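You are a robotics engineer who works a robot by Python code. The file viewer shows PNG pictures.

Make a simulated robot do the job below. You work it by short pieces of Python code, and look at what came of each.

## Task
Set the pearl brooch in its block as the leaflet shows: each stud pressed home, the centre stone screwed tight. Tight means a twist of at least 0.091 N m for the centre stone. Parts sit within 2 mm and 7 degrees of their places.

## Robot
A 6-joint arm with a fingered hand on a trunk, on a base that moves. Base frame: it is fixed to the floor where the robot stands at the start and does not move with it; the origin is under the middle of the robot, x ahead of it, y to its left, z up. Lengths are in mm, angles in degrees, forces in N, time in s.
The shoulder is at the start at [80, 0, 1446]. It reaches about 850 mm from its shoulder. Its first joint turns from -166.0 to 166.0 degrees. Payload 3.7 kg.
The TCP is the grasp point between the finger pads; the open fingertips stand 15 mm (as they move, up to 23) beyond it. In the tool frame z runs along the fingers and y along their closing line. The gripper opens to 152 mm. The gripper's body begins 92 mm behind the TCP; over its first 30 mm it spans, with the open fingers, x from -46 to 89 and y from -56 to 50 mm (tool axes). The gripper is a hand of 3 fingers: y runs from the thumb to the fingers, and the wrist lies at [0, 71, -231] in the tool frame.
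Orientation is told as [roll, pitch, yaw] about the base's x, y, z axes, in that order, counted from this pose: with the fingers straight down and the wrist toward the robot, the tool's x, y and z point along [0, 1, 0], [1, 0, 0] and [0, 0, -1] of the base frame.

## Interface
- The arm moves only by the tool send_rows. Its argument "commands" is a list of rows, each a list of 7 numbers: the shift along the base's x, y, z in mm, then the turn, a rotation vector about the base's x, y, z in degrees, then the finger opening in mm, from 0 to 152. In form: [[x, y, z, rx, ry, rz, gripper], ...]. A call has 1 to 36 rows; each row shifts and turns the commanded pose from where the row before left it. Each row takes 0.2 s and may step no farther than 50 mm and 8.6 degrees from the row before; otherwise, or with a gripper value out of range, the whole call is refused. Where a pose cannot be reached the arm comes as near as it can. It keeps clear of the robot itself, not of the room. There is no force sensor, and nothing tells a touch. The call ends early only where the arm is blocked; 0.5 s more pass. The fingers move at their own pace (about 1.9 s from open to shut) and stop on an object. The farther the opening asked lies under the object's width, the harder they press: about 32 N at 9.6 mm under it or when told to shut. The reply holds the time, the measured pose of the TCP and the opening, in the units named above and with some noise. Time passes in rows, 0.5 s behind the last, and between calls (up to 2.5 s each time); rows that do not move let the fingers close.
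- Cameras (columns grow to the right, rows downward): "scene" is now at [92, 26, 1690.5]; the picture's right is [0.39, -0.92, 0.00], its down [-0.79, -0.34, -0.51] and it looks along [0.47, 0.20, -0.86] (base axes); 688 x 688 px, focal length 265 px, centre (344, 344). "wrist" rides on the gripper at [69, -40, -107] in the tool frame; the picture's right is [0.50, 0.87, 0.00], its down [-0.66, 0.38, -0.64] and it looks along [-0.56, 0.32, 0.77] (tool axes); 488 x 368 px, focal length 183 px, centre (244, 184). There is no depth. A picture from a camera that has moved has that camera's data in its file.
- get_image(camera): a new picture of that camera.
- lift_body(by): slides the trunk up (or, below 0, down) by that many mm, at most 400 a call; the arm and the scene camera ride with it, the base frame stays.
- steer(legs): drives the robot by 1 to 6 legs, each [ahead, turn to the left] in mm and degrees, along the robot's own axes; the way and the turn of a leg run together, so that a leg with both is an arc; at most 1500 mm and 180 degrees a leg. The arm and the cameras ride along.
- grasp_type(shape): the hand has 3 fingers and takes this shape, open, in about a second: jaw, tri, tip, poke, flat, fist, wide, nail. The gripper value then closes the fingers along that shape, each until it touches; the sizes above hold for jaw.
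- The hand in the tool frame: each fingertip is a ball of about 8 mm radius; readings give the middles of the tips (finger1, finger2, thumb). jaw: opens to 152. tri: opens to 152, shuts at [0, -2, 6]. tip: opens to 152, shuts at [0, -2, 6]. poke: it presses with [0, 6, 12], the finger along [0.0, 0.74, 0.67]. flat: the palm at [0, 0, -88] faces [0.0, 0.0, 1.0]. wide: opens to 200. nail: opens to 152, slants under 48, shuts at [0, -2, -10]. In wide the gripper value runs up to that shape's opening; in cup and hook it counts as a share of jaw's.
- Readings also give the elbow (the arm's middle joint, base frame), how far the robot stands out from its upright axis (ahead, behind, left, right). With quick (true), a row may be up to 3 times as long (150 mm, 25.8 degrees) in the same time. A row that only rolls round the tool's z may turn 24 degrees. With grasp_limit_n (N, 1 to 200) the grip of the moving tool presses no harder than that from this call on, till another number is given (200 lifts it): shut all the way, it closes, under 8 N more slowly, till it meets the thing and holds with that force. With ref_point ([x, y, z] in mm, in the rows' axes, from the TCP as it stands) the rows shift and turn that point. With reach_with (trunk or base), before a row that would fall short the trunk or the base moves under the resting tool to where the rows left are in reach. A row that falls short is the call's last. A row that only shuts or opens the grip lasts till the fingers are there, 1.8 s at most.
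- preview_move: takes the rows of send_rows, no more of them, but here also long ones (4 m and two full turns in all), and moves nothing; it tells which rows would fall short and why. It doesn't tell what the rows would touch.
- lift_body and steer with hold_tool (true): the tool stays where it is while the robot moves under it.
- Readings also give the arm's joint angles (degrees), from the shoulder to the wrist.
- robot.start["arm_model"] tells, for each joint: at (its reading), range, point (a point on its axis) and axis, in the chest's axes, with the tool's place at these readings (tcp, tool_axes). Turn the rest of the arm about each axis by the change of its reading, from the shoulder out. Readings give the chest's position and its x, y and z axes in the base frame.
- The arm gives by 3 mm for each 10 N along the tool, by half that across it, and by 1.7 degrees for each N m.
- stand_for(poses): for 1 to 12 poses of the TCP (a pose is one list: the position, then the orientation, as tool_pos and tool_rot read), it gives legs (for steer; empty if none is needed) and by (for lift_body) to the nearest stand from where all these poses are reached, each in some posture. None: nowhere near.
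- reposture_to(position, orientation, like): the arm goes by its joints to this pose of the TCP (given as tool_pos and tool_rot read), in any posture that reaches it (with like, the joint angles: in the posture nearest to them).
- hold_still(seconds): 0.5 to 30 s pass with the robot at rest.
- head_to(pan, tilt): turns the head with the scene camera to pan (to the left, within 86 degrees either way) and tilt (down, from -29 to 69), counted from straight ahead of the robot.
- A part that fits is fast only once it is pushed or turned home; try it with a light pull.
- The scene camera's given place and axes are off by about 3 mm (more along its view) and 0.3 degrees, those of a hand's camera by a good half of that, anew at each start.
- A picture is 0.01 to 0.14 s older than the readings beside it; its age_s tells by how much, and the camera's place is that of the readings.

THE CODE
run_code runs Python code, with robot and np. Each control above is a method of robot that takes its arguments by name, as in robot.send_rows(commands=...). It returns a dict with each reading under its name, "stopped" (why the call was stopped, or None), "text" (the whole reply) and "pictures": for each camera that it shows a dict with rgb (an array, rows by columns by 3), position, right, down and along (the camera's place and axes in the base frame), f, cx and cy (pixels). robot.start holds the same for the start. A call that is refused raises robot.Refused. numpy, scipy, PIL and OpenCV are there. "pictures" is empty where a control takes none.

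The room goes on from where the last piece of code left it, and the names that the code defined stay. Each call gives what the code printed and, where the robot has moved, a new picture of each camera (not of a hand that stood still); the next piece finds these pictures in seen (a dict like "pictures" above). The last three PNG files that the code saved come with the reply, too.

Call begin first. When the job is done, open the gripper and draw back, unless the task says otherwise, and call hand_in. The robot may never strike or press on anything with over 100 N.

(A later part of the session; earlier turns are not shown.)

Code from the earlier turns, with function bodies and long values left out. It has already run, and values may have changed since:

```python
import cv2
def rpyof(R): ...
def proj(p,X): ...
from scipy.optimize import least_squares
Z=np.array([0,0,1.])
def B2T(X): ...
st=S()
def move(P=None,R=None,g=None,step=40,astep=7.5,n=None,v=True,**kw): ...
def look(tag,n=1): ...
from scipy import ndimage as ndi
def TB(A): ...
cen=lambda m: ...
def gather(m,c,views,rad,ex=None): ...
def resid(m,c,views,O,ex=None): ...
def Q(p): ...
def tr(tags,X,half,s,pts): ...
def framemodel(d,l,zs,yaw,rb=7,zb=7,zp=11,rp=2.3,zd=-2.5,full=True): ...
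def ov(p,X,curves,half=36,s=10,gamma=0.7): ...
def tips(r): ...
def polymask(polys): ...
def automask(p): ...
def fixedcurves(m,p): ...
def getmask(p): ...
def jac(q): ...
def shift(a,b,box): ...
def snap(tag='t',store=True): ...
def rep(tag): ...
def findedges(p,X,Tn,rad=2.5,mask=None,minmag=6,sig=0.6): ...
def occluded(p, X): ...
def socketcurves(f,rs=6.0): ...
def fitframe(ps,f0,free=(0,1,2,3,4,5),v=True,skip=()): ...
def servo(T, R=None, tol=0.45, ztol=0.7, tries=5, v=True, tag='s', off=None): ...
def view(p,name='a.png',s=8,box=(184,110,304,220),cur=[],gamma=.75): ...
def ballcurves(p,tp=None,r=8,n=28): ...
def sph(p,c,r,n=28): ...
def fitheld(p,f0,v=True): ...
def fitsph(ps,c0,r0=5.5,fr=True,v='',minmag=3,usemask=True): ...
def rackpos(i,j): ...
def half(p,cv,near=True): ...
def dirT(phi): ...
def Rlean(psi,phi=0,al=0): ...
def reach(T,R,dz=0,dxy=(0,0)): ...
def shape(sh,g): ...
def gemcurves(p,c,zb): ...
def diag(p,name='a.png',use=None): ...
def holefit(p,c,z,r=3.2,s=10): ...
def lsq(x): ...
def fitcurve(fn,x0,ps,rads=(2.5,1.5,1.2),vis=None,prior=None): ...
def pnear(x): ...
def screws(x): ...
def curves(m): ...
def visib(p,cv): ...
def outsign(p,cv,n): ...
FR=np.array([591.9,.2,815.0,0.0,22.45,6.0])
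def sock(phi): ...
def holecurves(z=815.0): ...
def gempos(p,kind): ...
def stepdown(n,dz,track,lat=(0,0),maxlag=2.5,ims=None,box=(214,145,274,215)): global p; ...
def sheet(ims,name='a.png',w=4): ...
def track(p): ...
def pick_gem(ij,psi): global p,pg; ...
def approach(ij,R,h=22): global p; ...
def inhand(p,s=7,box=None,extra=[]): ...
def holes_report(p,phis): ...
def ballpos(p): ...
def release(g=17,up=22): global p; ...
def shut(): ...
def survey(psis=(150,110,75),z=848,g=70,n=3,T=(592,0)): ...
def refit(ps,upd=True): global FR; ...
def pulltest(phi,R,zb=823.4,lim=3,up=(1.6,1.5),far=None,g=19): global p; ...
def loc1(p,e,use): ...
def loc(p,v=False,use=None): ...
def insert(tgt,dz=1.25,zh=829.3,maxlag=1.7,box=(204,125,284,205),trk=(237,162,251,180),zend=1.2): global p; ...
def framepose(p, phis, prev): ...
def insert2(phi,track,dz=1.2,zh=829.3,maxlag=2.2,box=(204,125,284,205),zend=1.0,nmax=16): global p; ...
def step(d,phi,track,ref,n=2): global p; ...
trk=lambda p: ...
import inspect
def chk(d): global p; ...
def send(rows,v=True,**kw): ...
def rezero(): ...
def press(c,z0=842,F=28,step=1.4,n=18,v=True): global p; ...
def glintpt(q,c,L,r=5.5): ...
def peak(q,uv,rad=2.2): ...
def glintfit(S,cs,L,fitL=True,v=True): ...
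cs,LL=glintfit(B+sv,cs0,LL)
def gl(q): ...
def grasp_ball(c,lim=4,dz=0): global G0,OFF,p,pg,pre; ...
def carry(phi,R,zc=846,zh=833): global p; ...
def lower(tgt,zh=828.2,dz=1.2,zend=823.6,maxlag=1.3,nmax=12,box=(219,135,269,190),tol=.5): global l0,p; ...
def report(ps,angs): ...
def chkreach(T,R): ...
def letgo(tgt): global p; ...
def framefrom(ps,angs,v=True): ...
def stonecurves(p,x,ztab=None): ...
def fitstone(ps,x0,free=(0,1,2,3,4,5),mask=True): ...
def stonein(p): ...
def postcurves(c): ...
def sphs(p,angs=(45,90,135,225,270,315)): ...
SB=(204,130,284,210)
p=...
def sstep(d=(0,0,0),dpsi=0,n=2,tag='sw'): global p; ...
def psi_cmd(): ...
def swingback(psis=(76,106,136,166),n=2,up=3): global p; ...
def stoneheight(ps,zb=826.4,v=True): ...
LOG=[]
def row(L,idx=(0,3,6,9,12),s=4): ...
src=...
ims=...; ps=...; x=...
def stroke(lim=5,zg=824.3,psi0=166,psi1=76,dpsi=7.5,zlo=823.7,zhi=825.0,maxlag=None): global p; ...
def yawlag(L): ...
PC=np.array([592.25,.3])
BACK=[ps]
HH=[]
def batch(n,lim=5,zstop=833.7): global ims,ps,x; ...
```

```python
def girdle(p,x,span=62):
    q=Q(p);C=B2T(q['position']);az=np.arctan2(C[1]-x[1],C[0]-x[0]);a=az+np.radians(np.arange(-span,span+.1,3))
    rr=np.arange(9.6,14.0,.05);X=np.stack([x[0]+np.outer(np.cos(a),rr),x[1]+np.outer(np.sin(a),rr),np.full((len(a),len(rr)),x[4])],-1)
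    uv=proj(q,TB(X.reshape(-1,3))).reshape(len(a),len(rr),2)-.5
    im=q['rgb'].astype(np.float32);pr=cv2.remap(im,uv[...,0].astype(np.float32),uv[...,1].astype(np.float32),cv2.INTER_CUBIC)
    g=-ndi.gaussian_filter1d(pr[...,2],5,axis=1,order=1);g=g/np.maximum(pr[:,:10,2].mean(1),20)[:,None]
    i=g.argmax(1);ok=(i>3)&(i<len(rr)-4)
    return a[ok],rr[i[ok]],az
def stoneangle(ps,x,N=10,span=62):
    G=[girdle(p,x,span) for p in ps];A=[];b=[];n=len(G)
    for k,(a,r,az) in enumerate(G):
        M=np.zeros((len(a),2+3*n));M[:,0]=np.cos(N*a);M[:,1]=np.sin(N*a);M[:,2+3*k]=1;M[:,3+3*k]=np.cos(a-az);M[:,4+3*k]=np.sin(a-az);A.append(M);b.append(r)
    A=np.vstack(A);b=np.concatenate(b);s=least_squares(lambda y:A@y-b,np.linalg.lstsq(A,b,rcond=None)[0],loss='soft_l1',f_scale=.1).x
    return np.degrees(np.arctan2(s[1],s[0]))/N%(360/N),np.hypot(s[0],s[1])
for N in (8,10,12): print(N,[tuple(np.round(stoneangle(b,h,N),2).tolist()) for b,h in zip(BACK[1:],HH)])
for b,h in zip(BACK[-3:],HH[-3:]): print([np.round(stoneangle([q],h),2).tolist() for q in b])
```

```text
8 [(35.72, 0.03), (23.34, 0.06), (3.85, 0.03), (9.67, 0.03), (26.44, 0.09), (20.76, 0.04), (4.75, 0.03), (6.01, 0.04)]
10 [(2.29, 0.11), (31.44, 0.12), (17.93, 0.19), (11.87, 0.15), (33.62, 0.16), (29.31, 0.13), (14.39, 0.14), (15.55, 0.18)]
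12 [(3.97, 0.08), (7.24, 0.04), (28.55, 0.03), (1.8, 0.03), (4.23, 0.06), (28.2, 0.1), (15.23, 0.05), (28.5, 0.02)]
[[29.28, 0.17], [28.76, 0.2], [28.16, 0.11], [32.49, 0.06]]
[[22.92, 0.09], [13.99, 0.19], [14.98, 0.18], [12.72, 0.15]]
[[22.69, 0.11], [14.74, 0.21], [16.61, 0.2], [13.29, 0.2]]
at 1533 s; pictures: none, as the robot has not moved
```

```python
def yawof(q): return (rpyof(q['R'])[2]-23)%360
def yaws(n=4):
    o=[]
    for i in range(n):
        st.last=robot.hold_still(seconds=.5);q=loc(snap('yaw'));o.append(q)
    return o
TL=[]
def tighten(lim,psi0=150,turn=30,dpsi=5,ZT=823.8,maxpush=12):
    global p
    move(None,Rlean(psi0),v=False)
    p=servo([*PC,ZT-.1],tol=.5,ztol=.45,tries=8,v=False);l0=p['T'][2]-B2T(st.P)[2]
    send([[0,0,0,0,0,0,0]],grasp_limit_n=lim,v=False);st.last=robot.hold_still(seconds=1.0);p=loc(snap('tg'));L=[p]
    print('grip',(p['T']-[*PC,0]).round(2),tips(st.last))
    for k in range(int(round(turn/dpsi))):
        e=np.r_[PC,ZT]-p['T'];d=np.where(np.abs(e)>[.5,.5,.25],np.clip(e*[.4,.4,1.],[-.5,-.5,-1.],[.5,.5,1.]),0)
        push=(p['T'][2]-B2T(st.P)[2]-l0)/.3
        if push>maxpush: d[2]=max(d[2],0)
        move(st.P+TB(d),Rlean(psi_cmd()-dpsi),n=2,v=False);p=loc(snap('tw'));L.append(p)
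        print('   ',(p['T']-[*PC,0]).round(2),'push',push.round(1),'yawlag',yawlag([p]).round(2),tips(st.last))
    A=[p]+yaws(3);send([[0,0,0,0,0,0,36]],v=False);st.last=robot.hold_still(seconds=1.0);B=yaws(3)
    ya=np.array([yawof(q) for q in A]);yb=np.array([yawof(q) for q in B])
    print('loaded',(ya-psi_cmd()).round(3),'free',(yb-psi_cmd()).round(3),'twist',((ya[:2].mean()-yb.mean())/1.7).round(3),'dT',(A[-1]['T']-B[-1]['T']).round(2),tips(st.last))
    TL.append((lim,L,A,B));move(st.P+Z*(2+max(0,ZT-B[-1]['T'][2])),n=2,v=False)
    return L,A,B
def measure(psis=(106,136,166),n=2):
    global x,ps
    ps=[]
    for psi in psis:
        move(None,Rlean(psi),v=False);ps.append(loc(look('sback',n)))
    x=stoneheight(ps,x[4]-9.45);framefrom(ps,[90,270,135,225,45,315]);a=stoneangle(ps,x);print('stone angle',np.round(a,2),'rel. frame',((a[0]-FR[3])%36).round(2));return ps
print(stoneangle(BACK[-1][1:],HH[-1]),stoneangle(BACK[-2][1:],HH[-2]))
L,A,B=tighten(7)
measure()
sheet([np.array(view(q,None,box=SB,s=5,gamma=.7)) for q in (L[0],L[2],L[4],A[-1],B[-1])]+[np.array(view(q,None,box=SB,s=5,gamma=.7)) for q in ps],'a.png',4)
```

```text
(np.float64(14.91455407569886), np.float64(0.1993551454552815)) (np.float64(13.66693168940474), np.float64(0.1727694792809912))
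grip [  0.07   0.08 823.41] ('rad', [20.6, 18.4, 19.7], 'z', [-11.3, -11.0, -10.7], 'op', 23.8)
    [  0.14   0.03 824.09] push -0.4 yawlag [0.06] ('rad', [20.6, 19.6, 19.3], 'z', [-11.3, -11.2, -10.7], 'op', 23.8)
    [  0.46  -0.19 824.59] push 0.6 yawlag [0.18] ('rad', [20.6, 19.6, 19.3], 'z', [-11.3, -11.2, -10.7], 'op', 23.7)
    [ -0.02   0.13 824.69] push 3.2 yawlag [-0.06] ('rad', [20.6, 17.9, 19.3], 'z', [-11.3, -10.7, -10.7], 'op', 23.8)
    [  0.16   0.08 824.62] push 6.1 yawlag [0.15] ('rad', [20.6, 19.2, 19.3], 'z', [-11.3, -11.7, -10.7], 'op', 23.8)
    [  0.11   0.43 824.32] push 8.9 yawlag [0.19] ('rad', [20.6, 19.2, 20.1], 'z', [-11.3, -11.7, -10.4], 'op', 24.3)
    [  0.1    0.2  824.29] push 10.6 yawlag [0.14] ('rad', [18.2, 18.2, 18.5], 'z', [-10.7, -11.4, -10.5], 'op', 23.9)
loaded [0.143 0.12  0.112 0.106] free [-0.06  -0.066 -0.04 ] twist 0.11 dT [0.14 0.69 2.07] ('rad', [23.2, 24.2, 24.3], 'z', [-11.4, -11.8, -11.3], 'op', 35.9)
[592.01  -0.   825.36  13.5  834.11  11.77] 139 0.26
frame [592.38   0.29  -2.36] 2.73
stone angle [15.8   0.17] rel. frame 18.16
at 1556 s; pictures: scene, wrist, a.png
```

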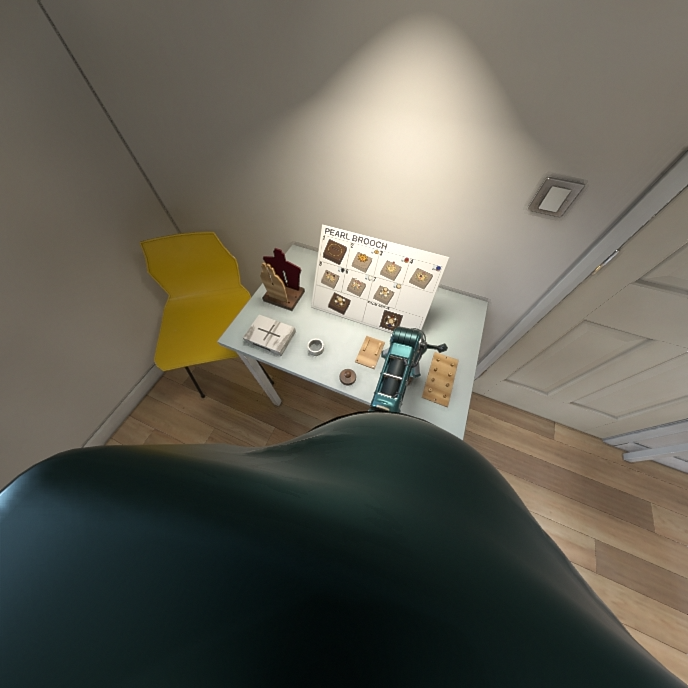

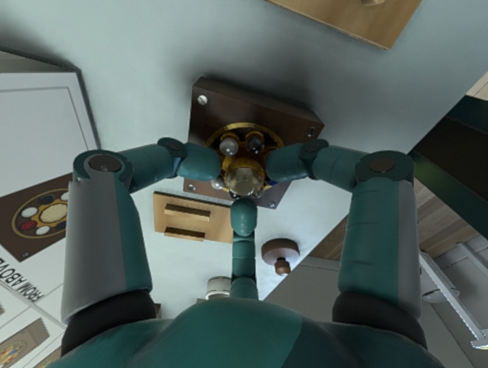

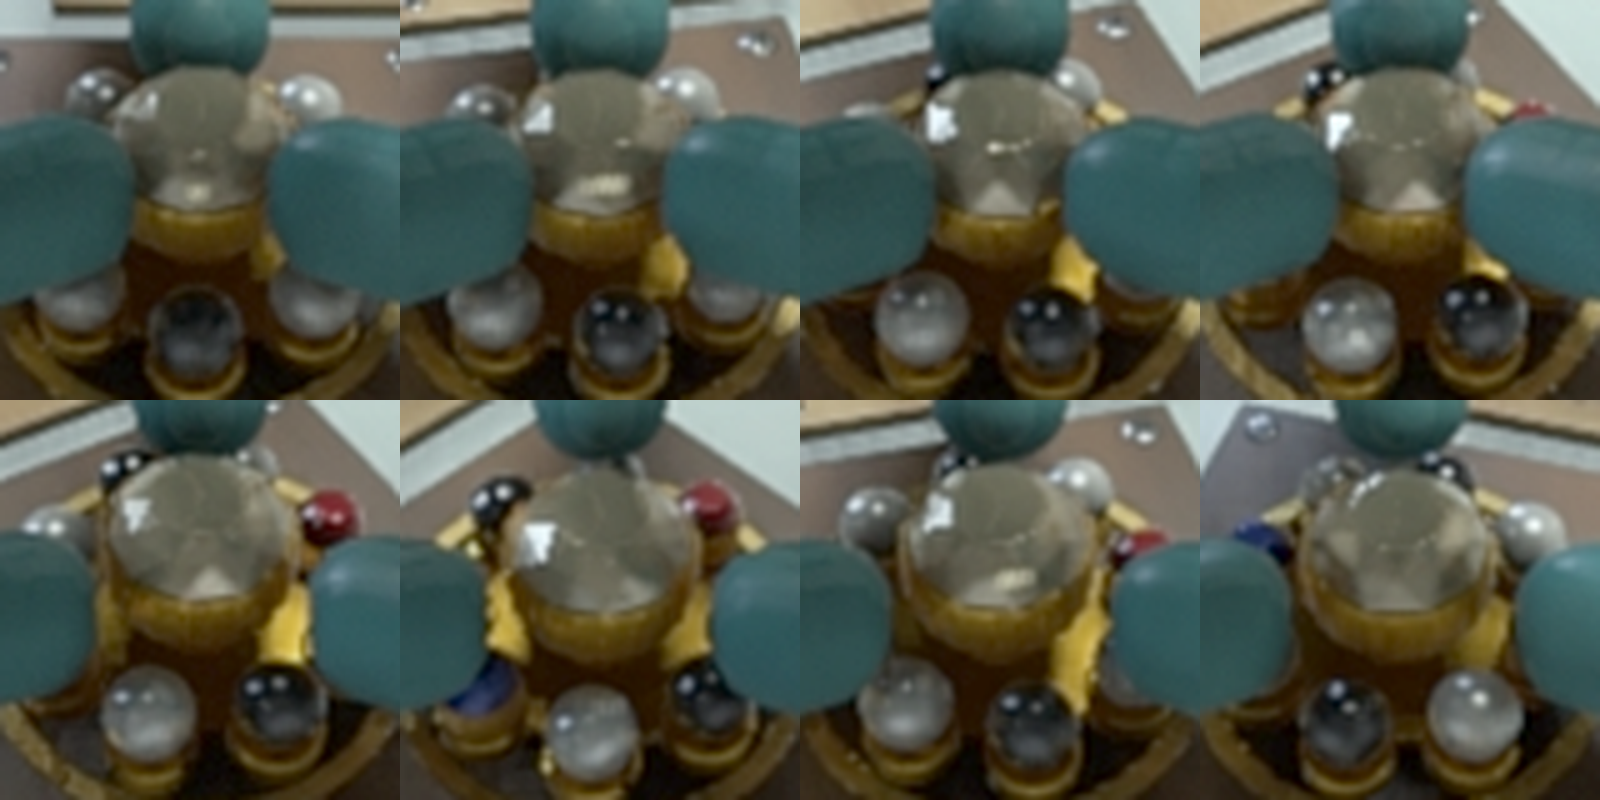

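```python
def tighten(lim,psi0=156,turn=13.5,dpsi=2.7,ZT=823.7):
    global p
    move(None,Rlean(psi0),v=False)
    p=servo([*PC,ZT],tol=.5,ztol=.35,tries=10,v=False);l0=p['T'][2]-B2T(st.P)[2];print('pre',(p['T']-[*PC,0]).round(2),tips(st.last))
    send([[0,0,0,0,0,0,0]],grasp_limit_n=lim,v=False);st.last=robot.hold_still(seconds=1.0);p=loc(snap('tg'));L=[p]
    print('grip',(p['T']-[*PC,0]).round(2),tips(st.last))
    for k in range(int(round(turn/dpsi))):
        move(None,Rlean(psi_cmd()-dpsi),n=1,v=False);p=loc(snap('tw'));L.append(p)
        print('   ',(p['T']-[*PC,0]).round(2),'push',((p['T'][2]-B2T(st.P)[2]-l0)/.3).round(1),'yawlag',yawlag([p]).round(2),tips(st.last))
    A=[p]+yaws(3);send([[0,0,0,0,0,0,36]],v=False,grasp_limit_n=200);st.last=robot.hold_still(seconds=1.0);B=yaws(3)
    ya=np.array([yawof(q) for q in A]);yb=np.array([yawof(q) for q in B])
    print('loaded',(ya-psi_cmd()).round(3),'free',(yb-psi_cmd()).round(3),'twist',((ya[:2].mean()-yb.mean())/1.7).round(3),'dT',(A[-1]['T']-B[-1]['T']).round(2),B[-1]['T'][2].round(2),tips(st.last))
    TL.append((lim,L,A,B));move(st.P+Z*(2.5+max(0,ZT-B[-1]['T'][2])),n=2,v=False)
    return L,A,B
L,A,B=tighten(13)
measure()
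sheet([np.array(view(q,None,box=SB,s=5,gamma=.7)) for q in (L[0],L[2],L[4],A[-1],B[-1])]+[np.array(view(q,None,box=SB,s=5,gamma=.7)) for q in ps],'a.png',4)
```

```text
pre [  0.27  -0.07 823.62] ('rad', [25.2, 25.8, 26.7], 'z', [-10.1, -10.7, -9.5], 'op', 35.7)
grip [ -0.2    0.1  824.15] ('rad', [19.3, 18.4, 19.0], 'z', [-10.6, -10.7, -11.3], 'op', 23.7)
    [ -0.55   0.43 824.43] push 2.7 yawlag [0.25] ('rad', [19.3, 18.4, 19.0], 'z', [-10.6, -10.7, -11.3], 'op', 23.4)
    [ -0.55   0.35 824.85] push 4.1 yawlag [0.54] ('rad', [19.3, 18.4, 19.0], 'z', [-10.6, -10.7, -11.3], 'op', 23.5)
    [ -0.67   0.28 824.83] push 4.0 yawlag [0.53] ('rad', [19.3, 18.4, 19.0], 'z', [-10.6, -10.7, -11.3], 'op', 23.5)
    [ -0.57   0.32 824.79] push 3.9 yawlag [0.42] ('rad', [19.3, 18.4, 19.0], 'z', [-10.6, -10.7, -11.3], 'op', 23.5)
    [ -0.62   0.34 824.88] push 4.2 yawlag [0.5] ('rad', [19.3, 18.4, 19.0], 'z', [-10.6, -10.7, -11.3], 'op', 23.4)
loaded [0.504 0.3   0.296 0.288] free [0.107 0.107 0.107] twist 0.174 dT [-0.07  0.04  0.97] 823.88 ('rad', [25.1, 26.5, 26.3], 'z', [-9.9, -10.1, -9.7], 'op', 35.3)
[592.06   0.19 825.1   13.5  834.    11.77] 155 0.24
frame [592.39   0.27  -1.77] 1.58
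stone angle [9.47 0.19] rel. frame 11.24
at 1576 s; pictures: scene, wrist, a.png
```

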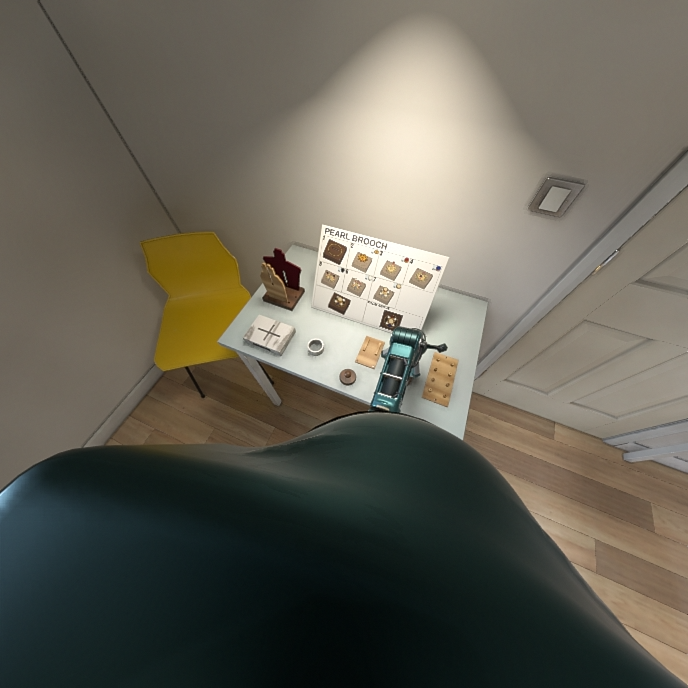

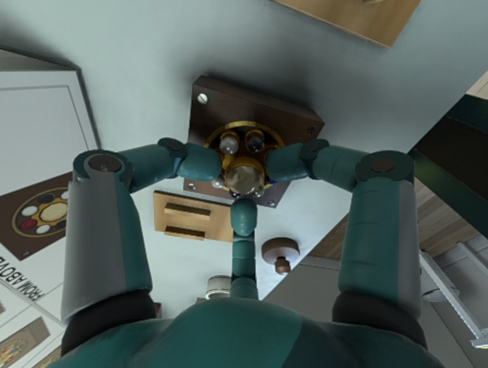

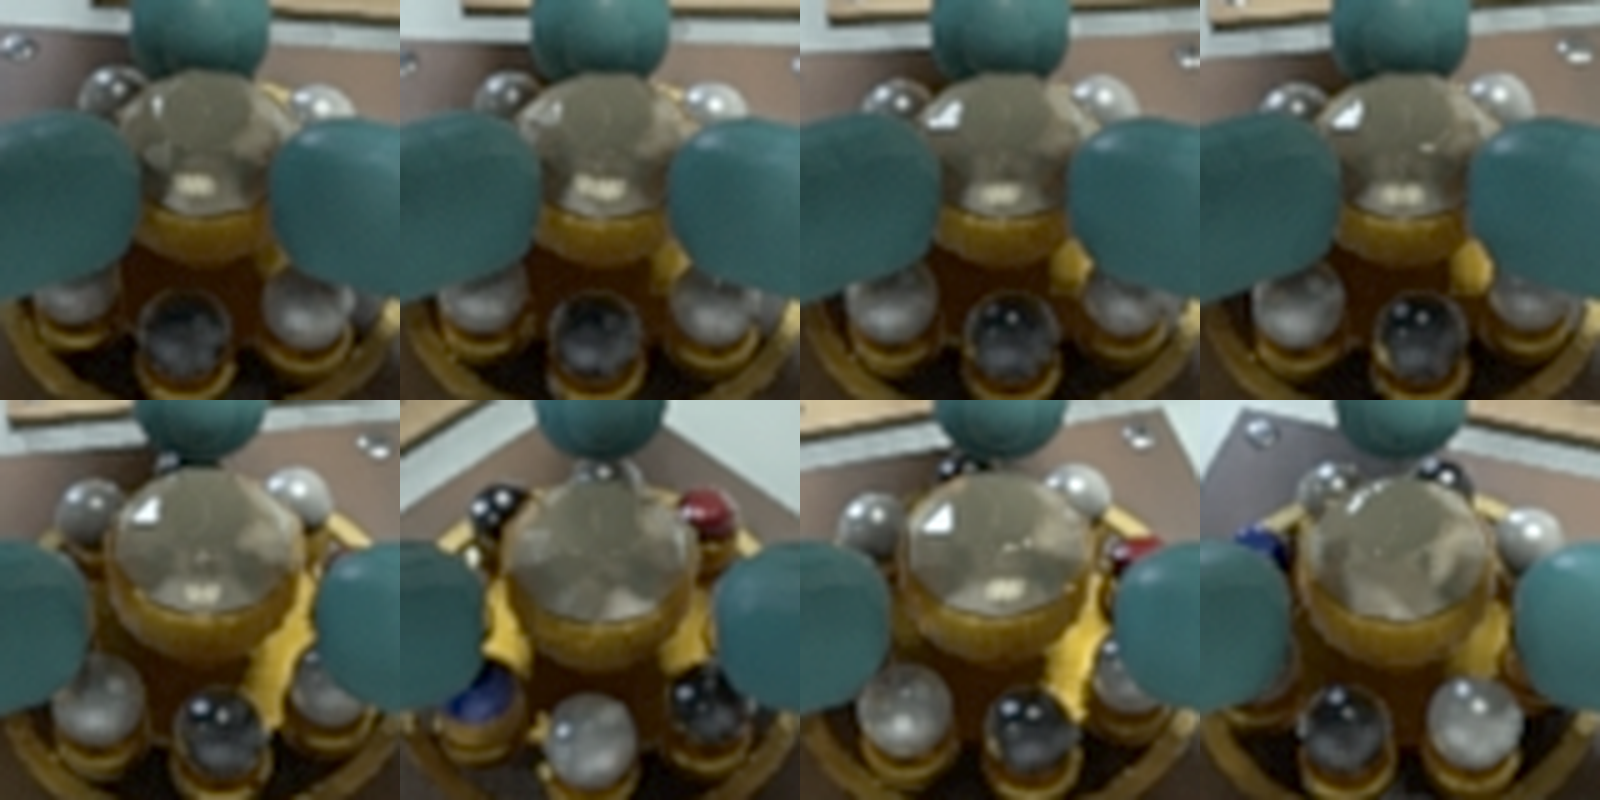

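```python
L,A,B=tighten(15,psi0=160.5,turn=18,dpsi=3)
measure()
sheet([np.array(view(q,None,box=SB,s=5,gamma=.7)) for q in (L[0],L[2],L[4],A[-1],B[-1])]+[np.array(view(q,None,box=SB,s=5,gamma=.7)) for q in ps],'a.png',4)
```

```text
pre [  0.06  -0.12 823.63] ('rad', [25.1, 26.5, 26.3], 'z', [-9.9, -10.1, -9.7], 'op', 35.3)
grip [ -0.36   0.05 824.26] ('rad', [19.0, 18.7, 20.2], 'z', [-9.3, -10.0, -10.0], 'op', 23.6)
    [ -0.21   0.2  824.58] push 3.2 yawlag [0.13] ('rad', [19.0, 18.7, 18.9], 'z', [-9.3, -10.0, -10.6], 'op', 23.1)
    [ -0.11   0.16 824.68] push 3.5 yawlag [0.47] ('rad', [19.0, 18.7, 18.9], 'z', [-9.3, -10.0, -10.6], 'op', 23.1)
    [ -0.06   0.09 824.7 ] push 3.6 yawlag [0.65] ('rad', [19.0, 18.7, 18.9], 'z', [-9.3, -10.0, -10.6], 'op', 23.1)
    [  0.01   0.26 824.95] push 4.4 yawlag [0.46] ('rad', [19.0, 18.7, 18.9], 'z', [-9.3, -10.0, -10.6], 'op', 23.0)
    [ -0.33   0.21 825.14] push 5.1 yawlag [0.17] ('rad', [18.8, 18.7, 18.9], 'z', [-11.3, -10.0, -10.6], 'op', 23.0)
    [ -0.49   0.34 825.37] push 5.8 yawlag [0.34] ('rad', [18.8, 18.7, 20.6], 'z', [-11.3, -10.0, -11.3], 'op', 23.0)
loaded [0.338 0.305 0.309 0.306] free [0.105 0.101 0.106] twist 0.128 dT [-0.2   0.37  1.29] 824.2 ('rad', [25.6, 26.6, 26.3], 'z', [-10.6, -9.9, -10.7], 'op', 34.8)
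[592.12   0.36 824.76  13.5  833.75  11.77] 147 0.2
frame [592.67   0.05  -2.2 ] 1.71
stone angle [7.19 0.13] rel. frame 9.39
at 1596 s; pictures: scene, wrist, a.png
```

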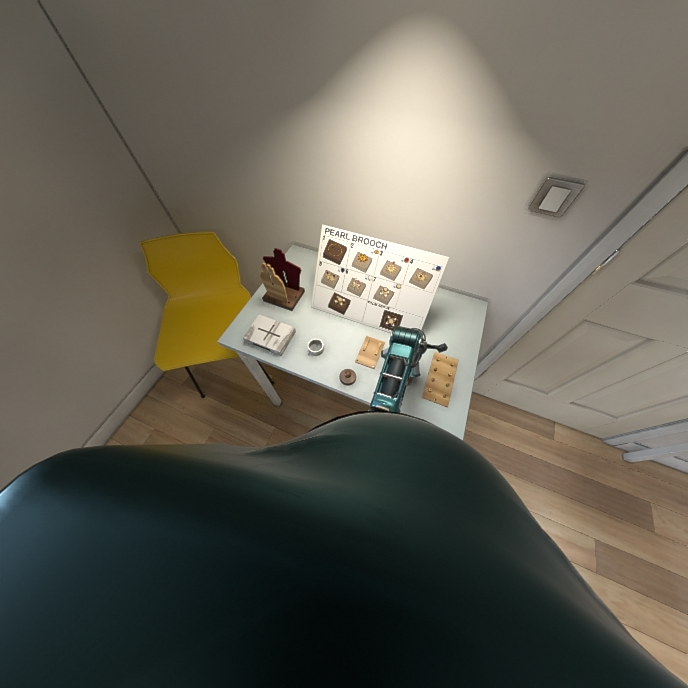

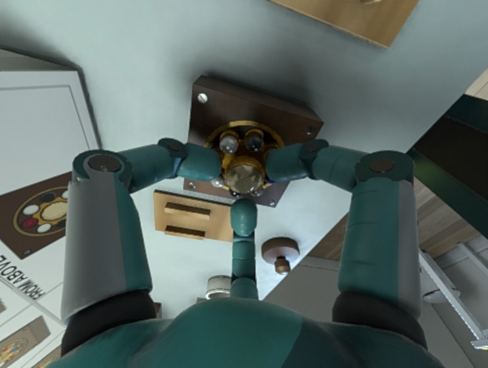

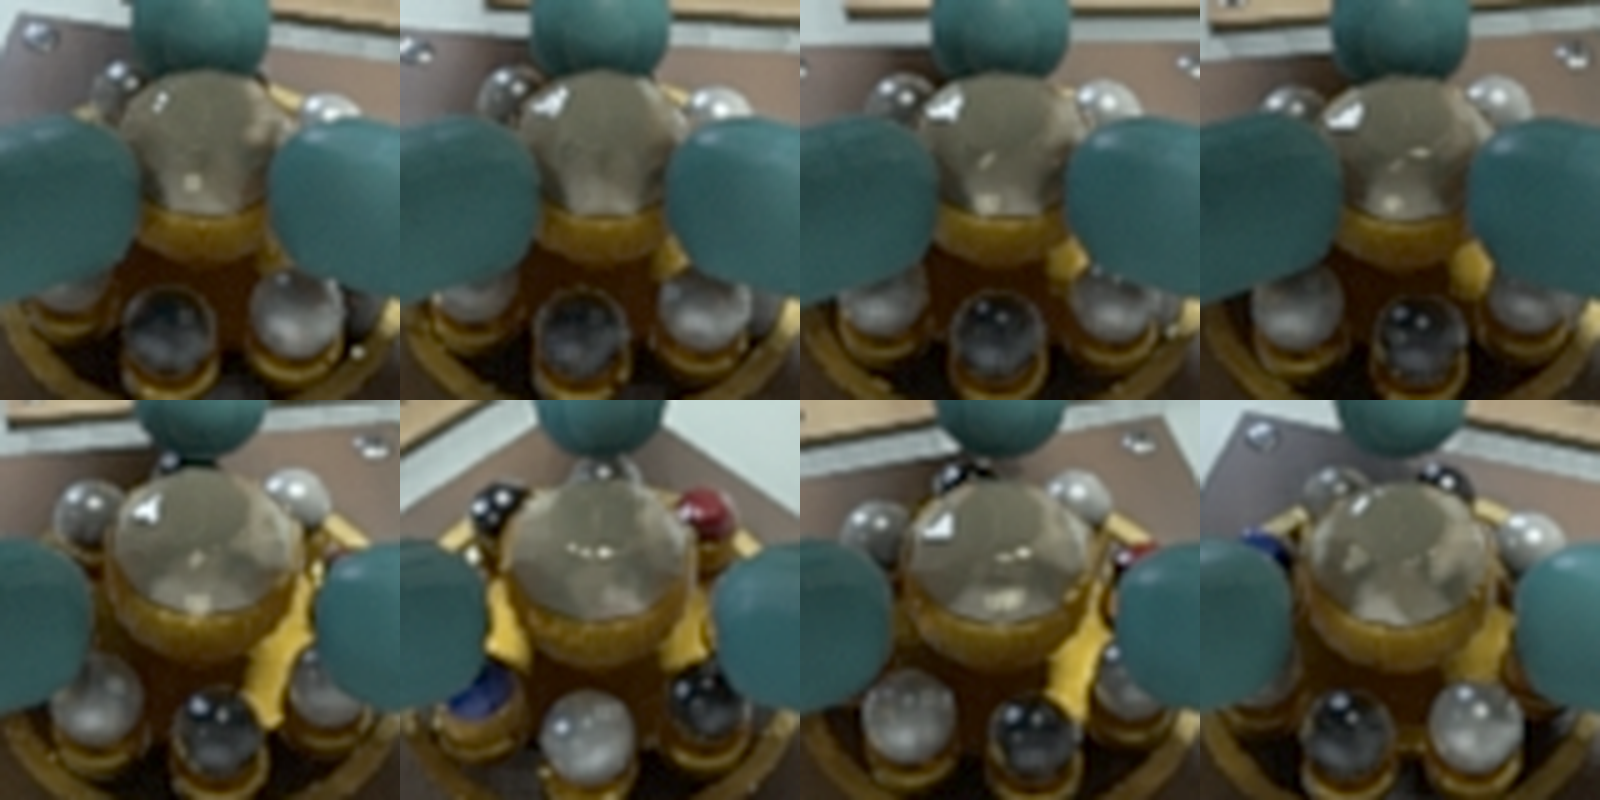

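```python
L,A,B=tighten(15,psi0=149.5,turn=7,dpsi=2.33,ZT=823.5)
measure()
sheet([np.array(view(q,None,box=SB,s=5,gamma=.7)) for q in (L[0],L[2],A[0],A[-1],B[-1])]+[np.array(view(q,None,box=SB,s=5,gamma=.7)) for q in ps],'a.png',4)
```

```text
pre [ -0.11  -0.28 823.6 ] ('rad', [26.4, 26.6, 26.3], 'z', [-9.7, -9.9, -10.7], 'op', 36.4)
grip [ -0.33  -0.39 824.09] ('rad', [18.2, 19.7, 19.6], 'z', [-10.5, -11.6, -11.4], 'op', 24.1)
    [ -0.39  -0.17 824.05] push 1.5 yawlag [0.36] ('rad', [18.2, 19.2, 19.0], 'z', [-10.5, -10.7, -11.2], 'op', 23.5)
    [ -0.38   0.12 824.25] push 2.2 yawlag [0.49] ('rad', [18.2, 18.4, 19.0], 'z', [-10.5, -11.2, -11.2], 'op', 23.1)
    [ -0.43   0.34 824.38] push 2.6 yawlag [0.48] ('rad', [18.2, 18.4, 20.1], 'z', [-10.5, -11.2, -11.5], 'op', 23.1)
loaded [0.484 0.441 0.434 0.43 ] free [0.227 0.253 0.267] twist 0.126 dT [-0.07  0.46  0.89] 823.53 ('rad', [26.1, 26.3, 26.2], 'z', [-10.2, -9.8, -10.3], 'op', 36.2)
[592.     0.38 824.89  13.5  833.75  11.77] 144 0.23
frame [592.54   0.03  -2.5 ] 2.01
stone angle [7.19 0.14] rel. frame 9.7
at 1615 s; pictures: scene, wrist, a.png
```

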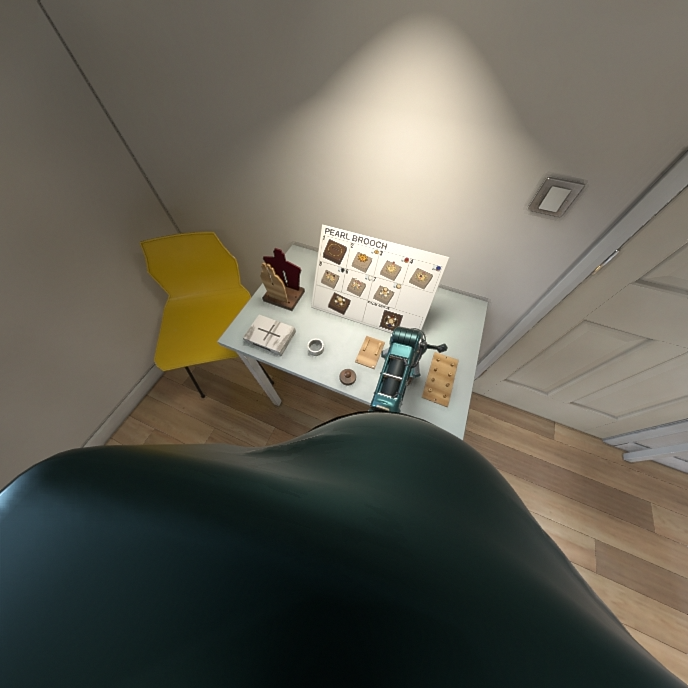

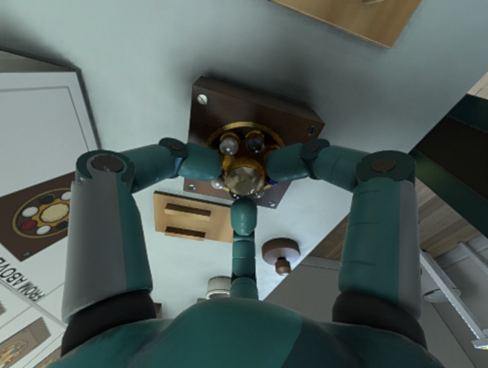

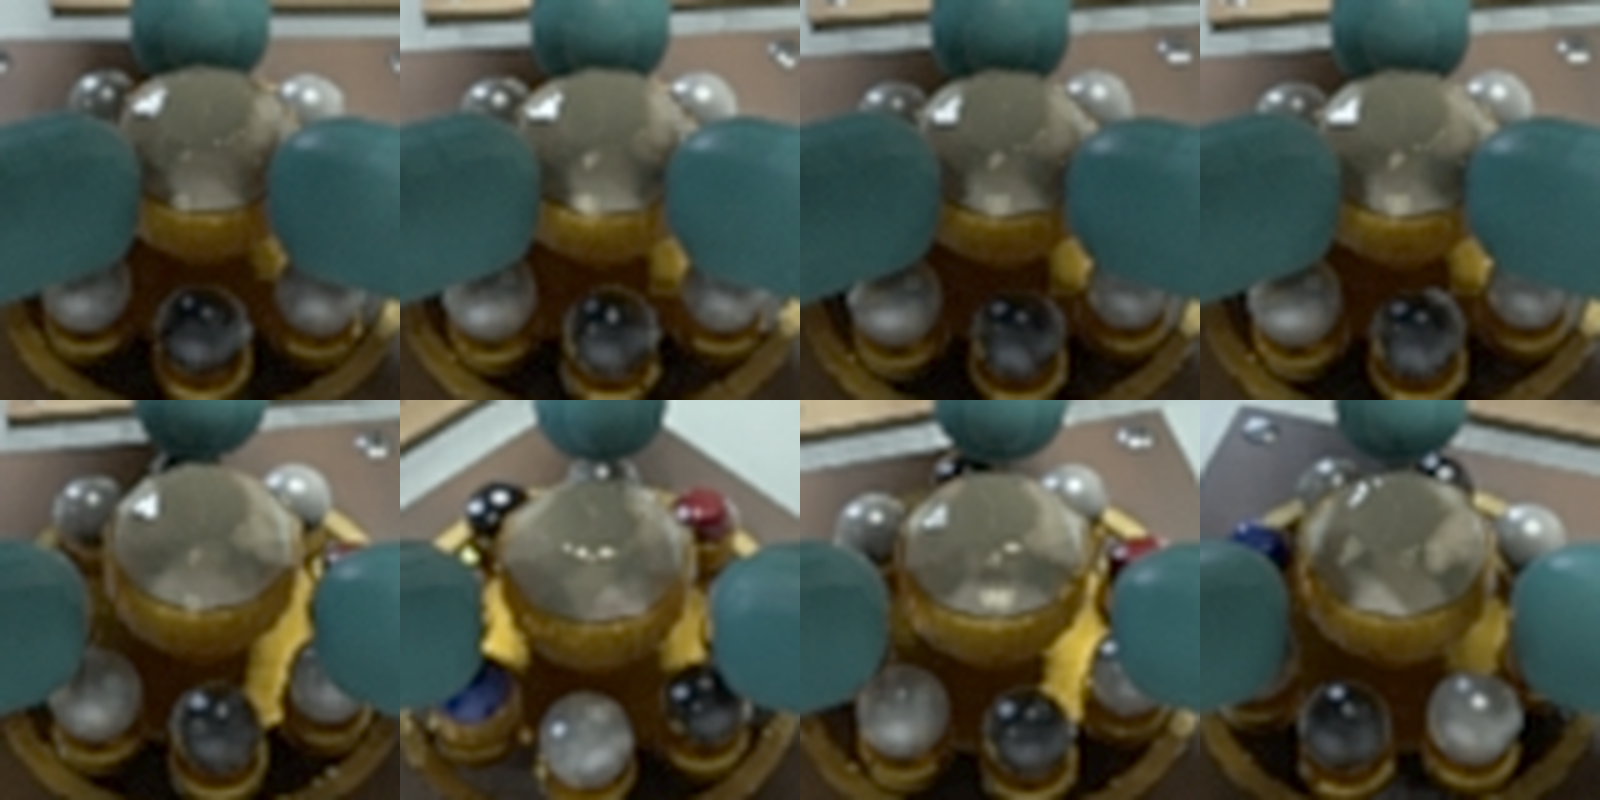

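```python
L,A,B=tighten(3,psi0=149.5,turn=7,dpsi=2.33,ZT=823.7)
L,A,B=tighten(15,psi0=142.5,turn=0,dpsi=2.33,ZT=823.7)
```

```text
pre [  0.14  -0.38 823.58] ('rad', [25.0, 26.6, 27.4], 'z', [-10.1, -10.3, -9.7], 'op', 36.1)
grip [  0.18  -0.16 823.53] ('rad', [19.5, 19.5, 20.9], 'z', [-10.3, -11.0, -11.1], 'op', 25.3)
    [  0.09  -0.12 823.49] push -0.3 yawlag [0.14] ('rad', [19.5, 19.5, 20.9], 'z', [-10.3, -11.0, -11.1], 'op', 25.3)
    [ -0.24  -0.12 823.68] push 0.3 yawlag [0.13] ('rad', [20.1, 19.5, 20.9], 'z', [-10.4, -11.0, -11.1], 'op', 25.7)
    [ -0.27  -0.02 823.84] push 0.9 yawlag [0.11] ('rad', [20.1, 19.5, 20.9], 'z', [-10.4, -11.0, -11.1], 'op', 25.2)
loaded [0.111 0.021 0.017 0.028] free [-0.018 -0.025 -0.01 ] twist 0.049 dT [-0.18  0.15  0.14] 823.8 ('rad', [26.0, 26.4, 25.4], 'z', [-9.7, -9.8, -10.1], 'op', 35.5)
pre [ -0.33  -0.1  823.88] ('rad', [26.0, 26.4, 25.4], 'z', [-9.7, -9.8, -10.1], 'op', 35.5)
grip [ -0.66   0.   823.9 ] ('rad', [18.2, 18.6, 20.0], 'z', [-11.4, -10.5, -11.0], 'op', 22.9)
loaded [0.033 0.03  0.033 0.024] free [0.014 0.015 0.024] twist 0.008 dT [-0.16  0.27  0.42] 823.49 ('rad', [26.1, 26.6, 26.4], 'z', [-9.7, -10.4, -10.5], 'op', 36.3)
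at 1638 s; pictures: scene, wrist
```

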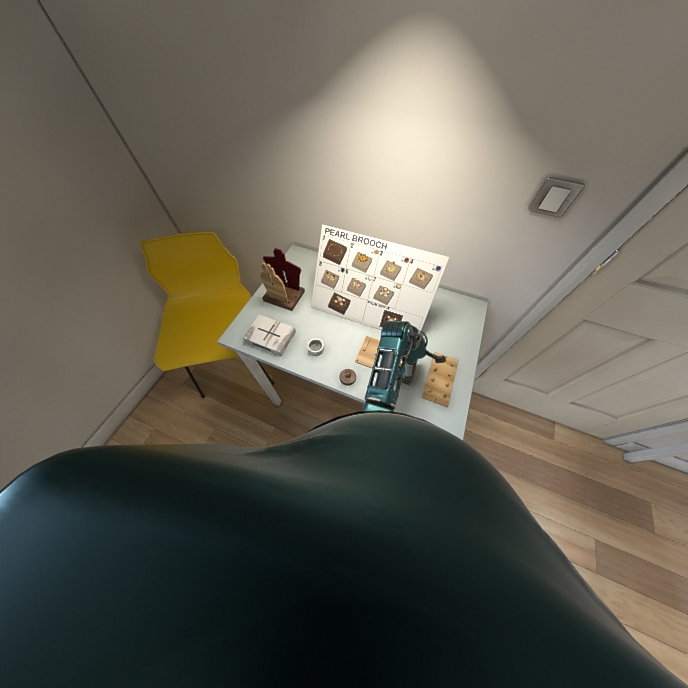

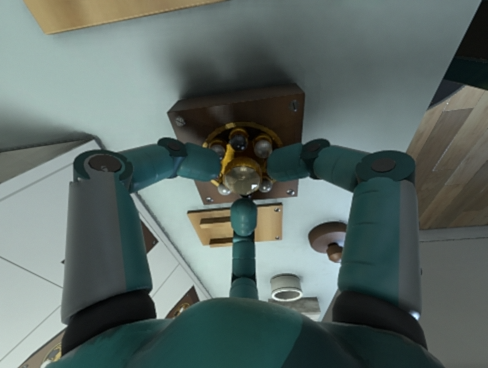

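```python
L,A,B=tighten(19,psi0=152.5,turn=10,dpsi=2,ZT=823.4)
measure()
sheet([np.array(view(q,None,box=SB,s=5,gamma=.7)) for q in (L[0],L[2],A[0],A[-1],B[-1])]+[np.array(view(q,None,box=SB,s=5,gamma=.7)) for q in ps],'a.png',4)
```

```text
pre [  0.36   0.26 823.6 ] ('rad', [24.9, 26.6, 26.4], 'z', [-9.8, -10.4, -10.5], 'op', 36.5)
grip [ -0.52   0.39 823.74] ('rad', [18.5, 18.5, 19.7], 'z', [-10.1, -11.4, -11.2], 'op', 23.2)
    [ -0.64   0.5  823.78] push 0.6 yawlag [0.34] ('rad', [18.5, 18.5, 19.7], 'z', [-10.1, -11.4, -11.2], 'op', 22.8)
    [ -0.62   0.48 823.83] push 0.8 yawlag [0.6] ('rad', [18.5, 18.5, 19.7], 'z', [-10.1, -11.4, -11.2], 'op', 22.7)
    [ -0.6    0.49 824.06] push 1.6 yawlag [0.49] ('rad', [18.5, 18.5, 19.7], 'z', [-10.1, -11.4, -11.2], 'op', 22.8)
    [ -0.66   0.52 824.32] push 2.4 yawlag [0.36] ('rad', [17.7, 18.5, 19.7], 'z', [-11.0, -11.4, -11.2], 'op', 22.4)
    [ -0.79   0.33 824.53] push 3.1 yawlag [0.48] ('rad', [17.7, 18.5, 19.7], 'z', [-11.0, -11.4, -11.2], 'op', 22.3)
loaded [0.481 0.433 0.43  0.425] free [0.106 0.102 0.109] twist 0.207 dT [-0.37  1.07  0.95] 823.53 ('rad', [26.4, 26.6, 26.4], 'z', [-9.8, -10.2, -10.3], 'op', 36.4)
[592.08   0.39 824.72  13.5  833.68  11.77] 146 0.19
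frame [592.48  -0.12  -2.77] 1.1
stone angle [6.22 0.16] rel. frame 8.99
at 1658 s; pictures: scene, wrist, a.png
```

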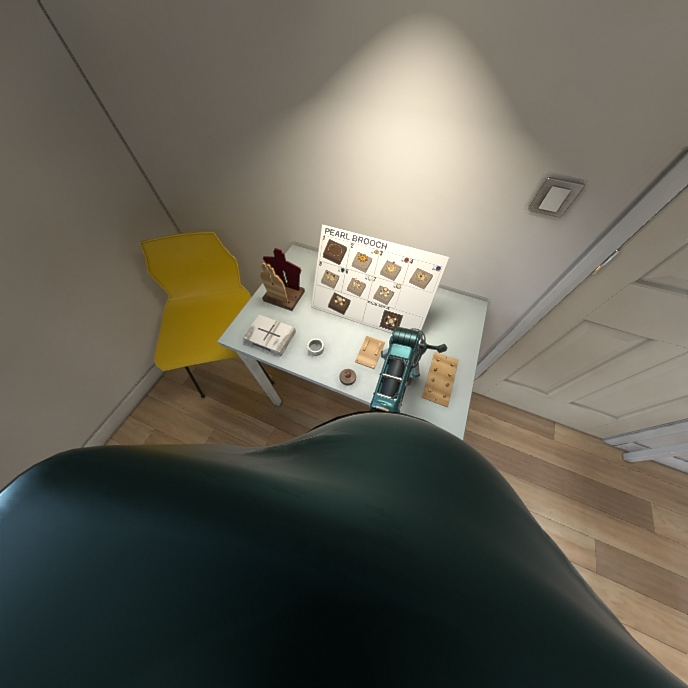

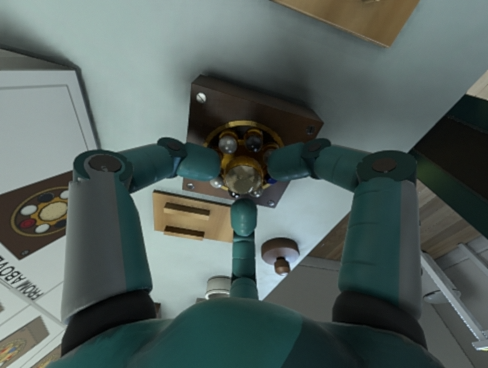

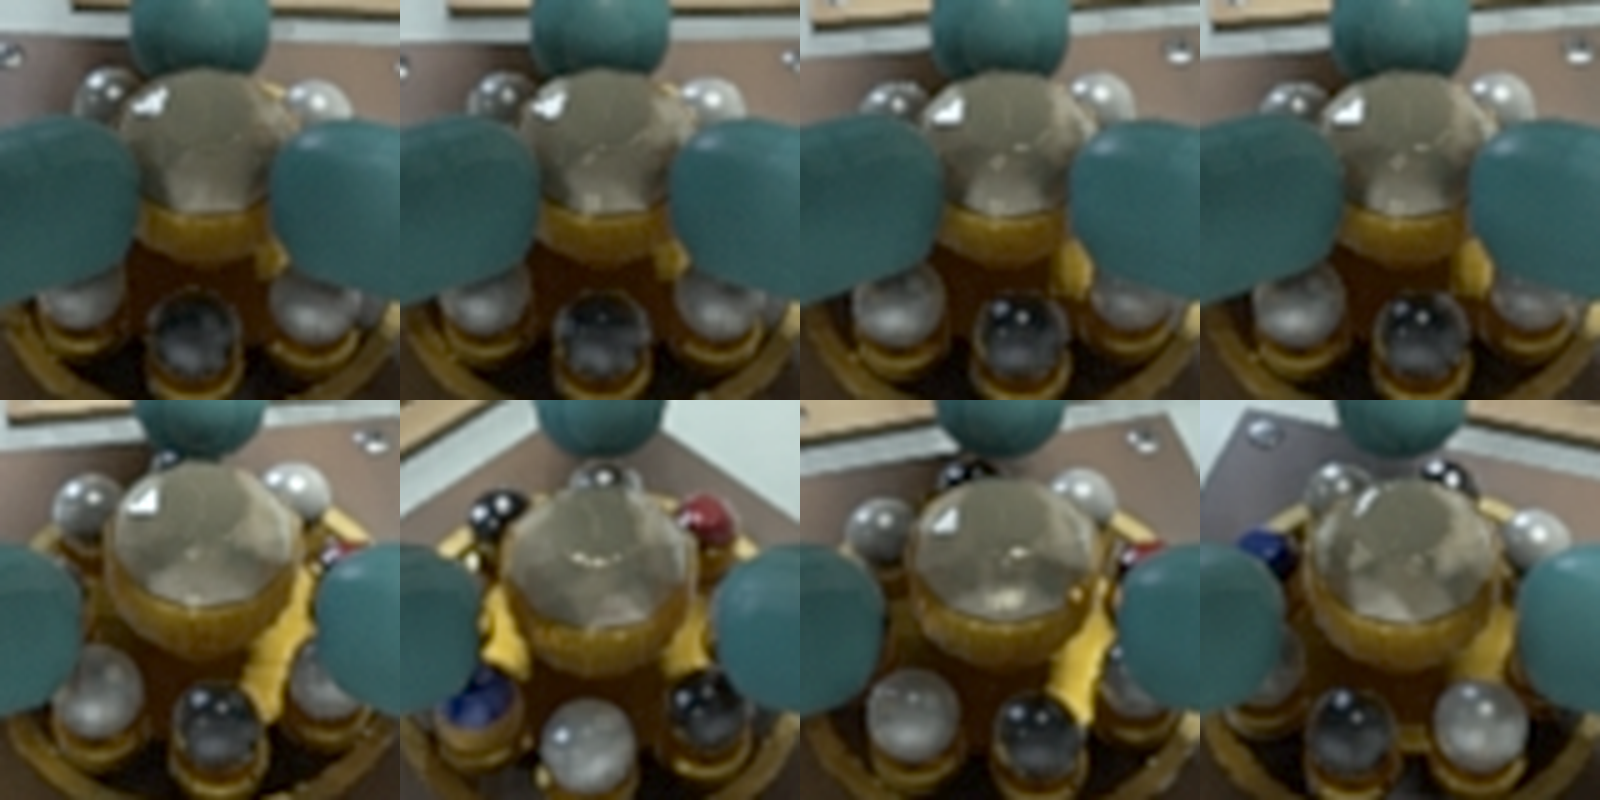

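```python
move(st.P+Z*34,n=5,v=False)
shape('jaw',70)
ps=survey(psis=(160,135,110,80),z=852)
framefrom(ps,[90,270,135,225,45,315])
for a in (45,90,135,225,270,315): 
    y=fitsph(ps,[*sock(a),821.6],5.5,fr=True,v=str(a))
glintfit(ps,[[*sock(a),821.7] for a in (45,90,135,225,270,315)],LL,False)
x=stoneheight(ps,824.3)
ims=[ov(q,[592,0,820],gemcurves(q,sock(180),815)[1:]+gemcurves(q,sock(0),815)[1:]+[sph(q,[*sock(a),821.6],5.5) for a in (45,90,135,225,270,315)]+stonecurves(q,x),half=44,s=8) for q in ps]
sheet(ims,'a.png',2)
```

```text
frame [592.04   0.29  -2.4 ] 0.35
45 [608.84  15.49 822.49   5.56] 86 0.11
90 [592.83  22.6  821.23   5.62] 93 0.16
135 [576.75  17.09 821.35   5.93] 85 0.15
225 [575.59 -15.15 821.86   6.05] 109 0.13
270 [590.76 -21.86 820.77   5.82] 90 0.19
315 [607.37 -16.29 822.62   5.78] 90 0.12
[[608.72, 15.77, 822.22], [593.05, 22.79, 822.12], [577.06, 16.7, 822.21], [575.99, -14.86, 821.81], [591.79, -21.88, 822.08], [607.72, -15.93, 821.99]] L [0.085 0.187 0.979] 23 0.07
[591.89  -0.08 826.03  13.5  835.29  11.77] 192 0.19
at 1674 s; pictures: scene, wrist, a.png
```

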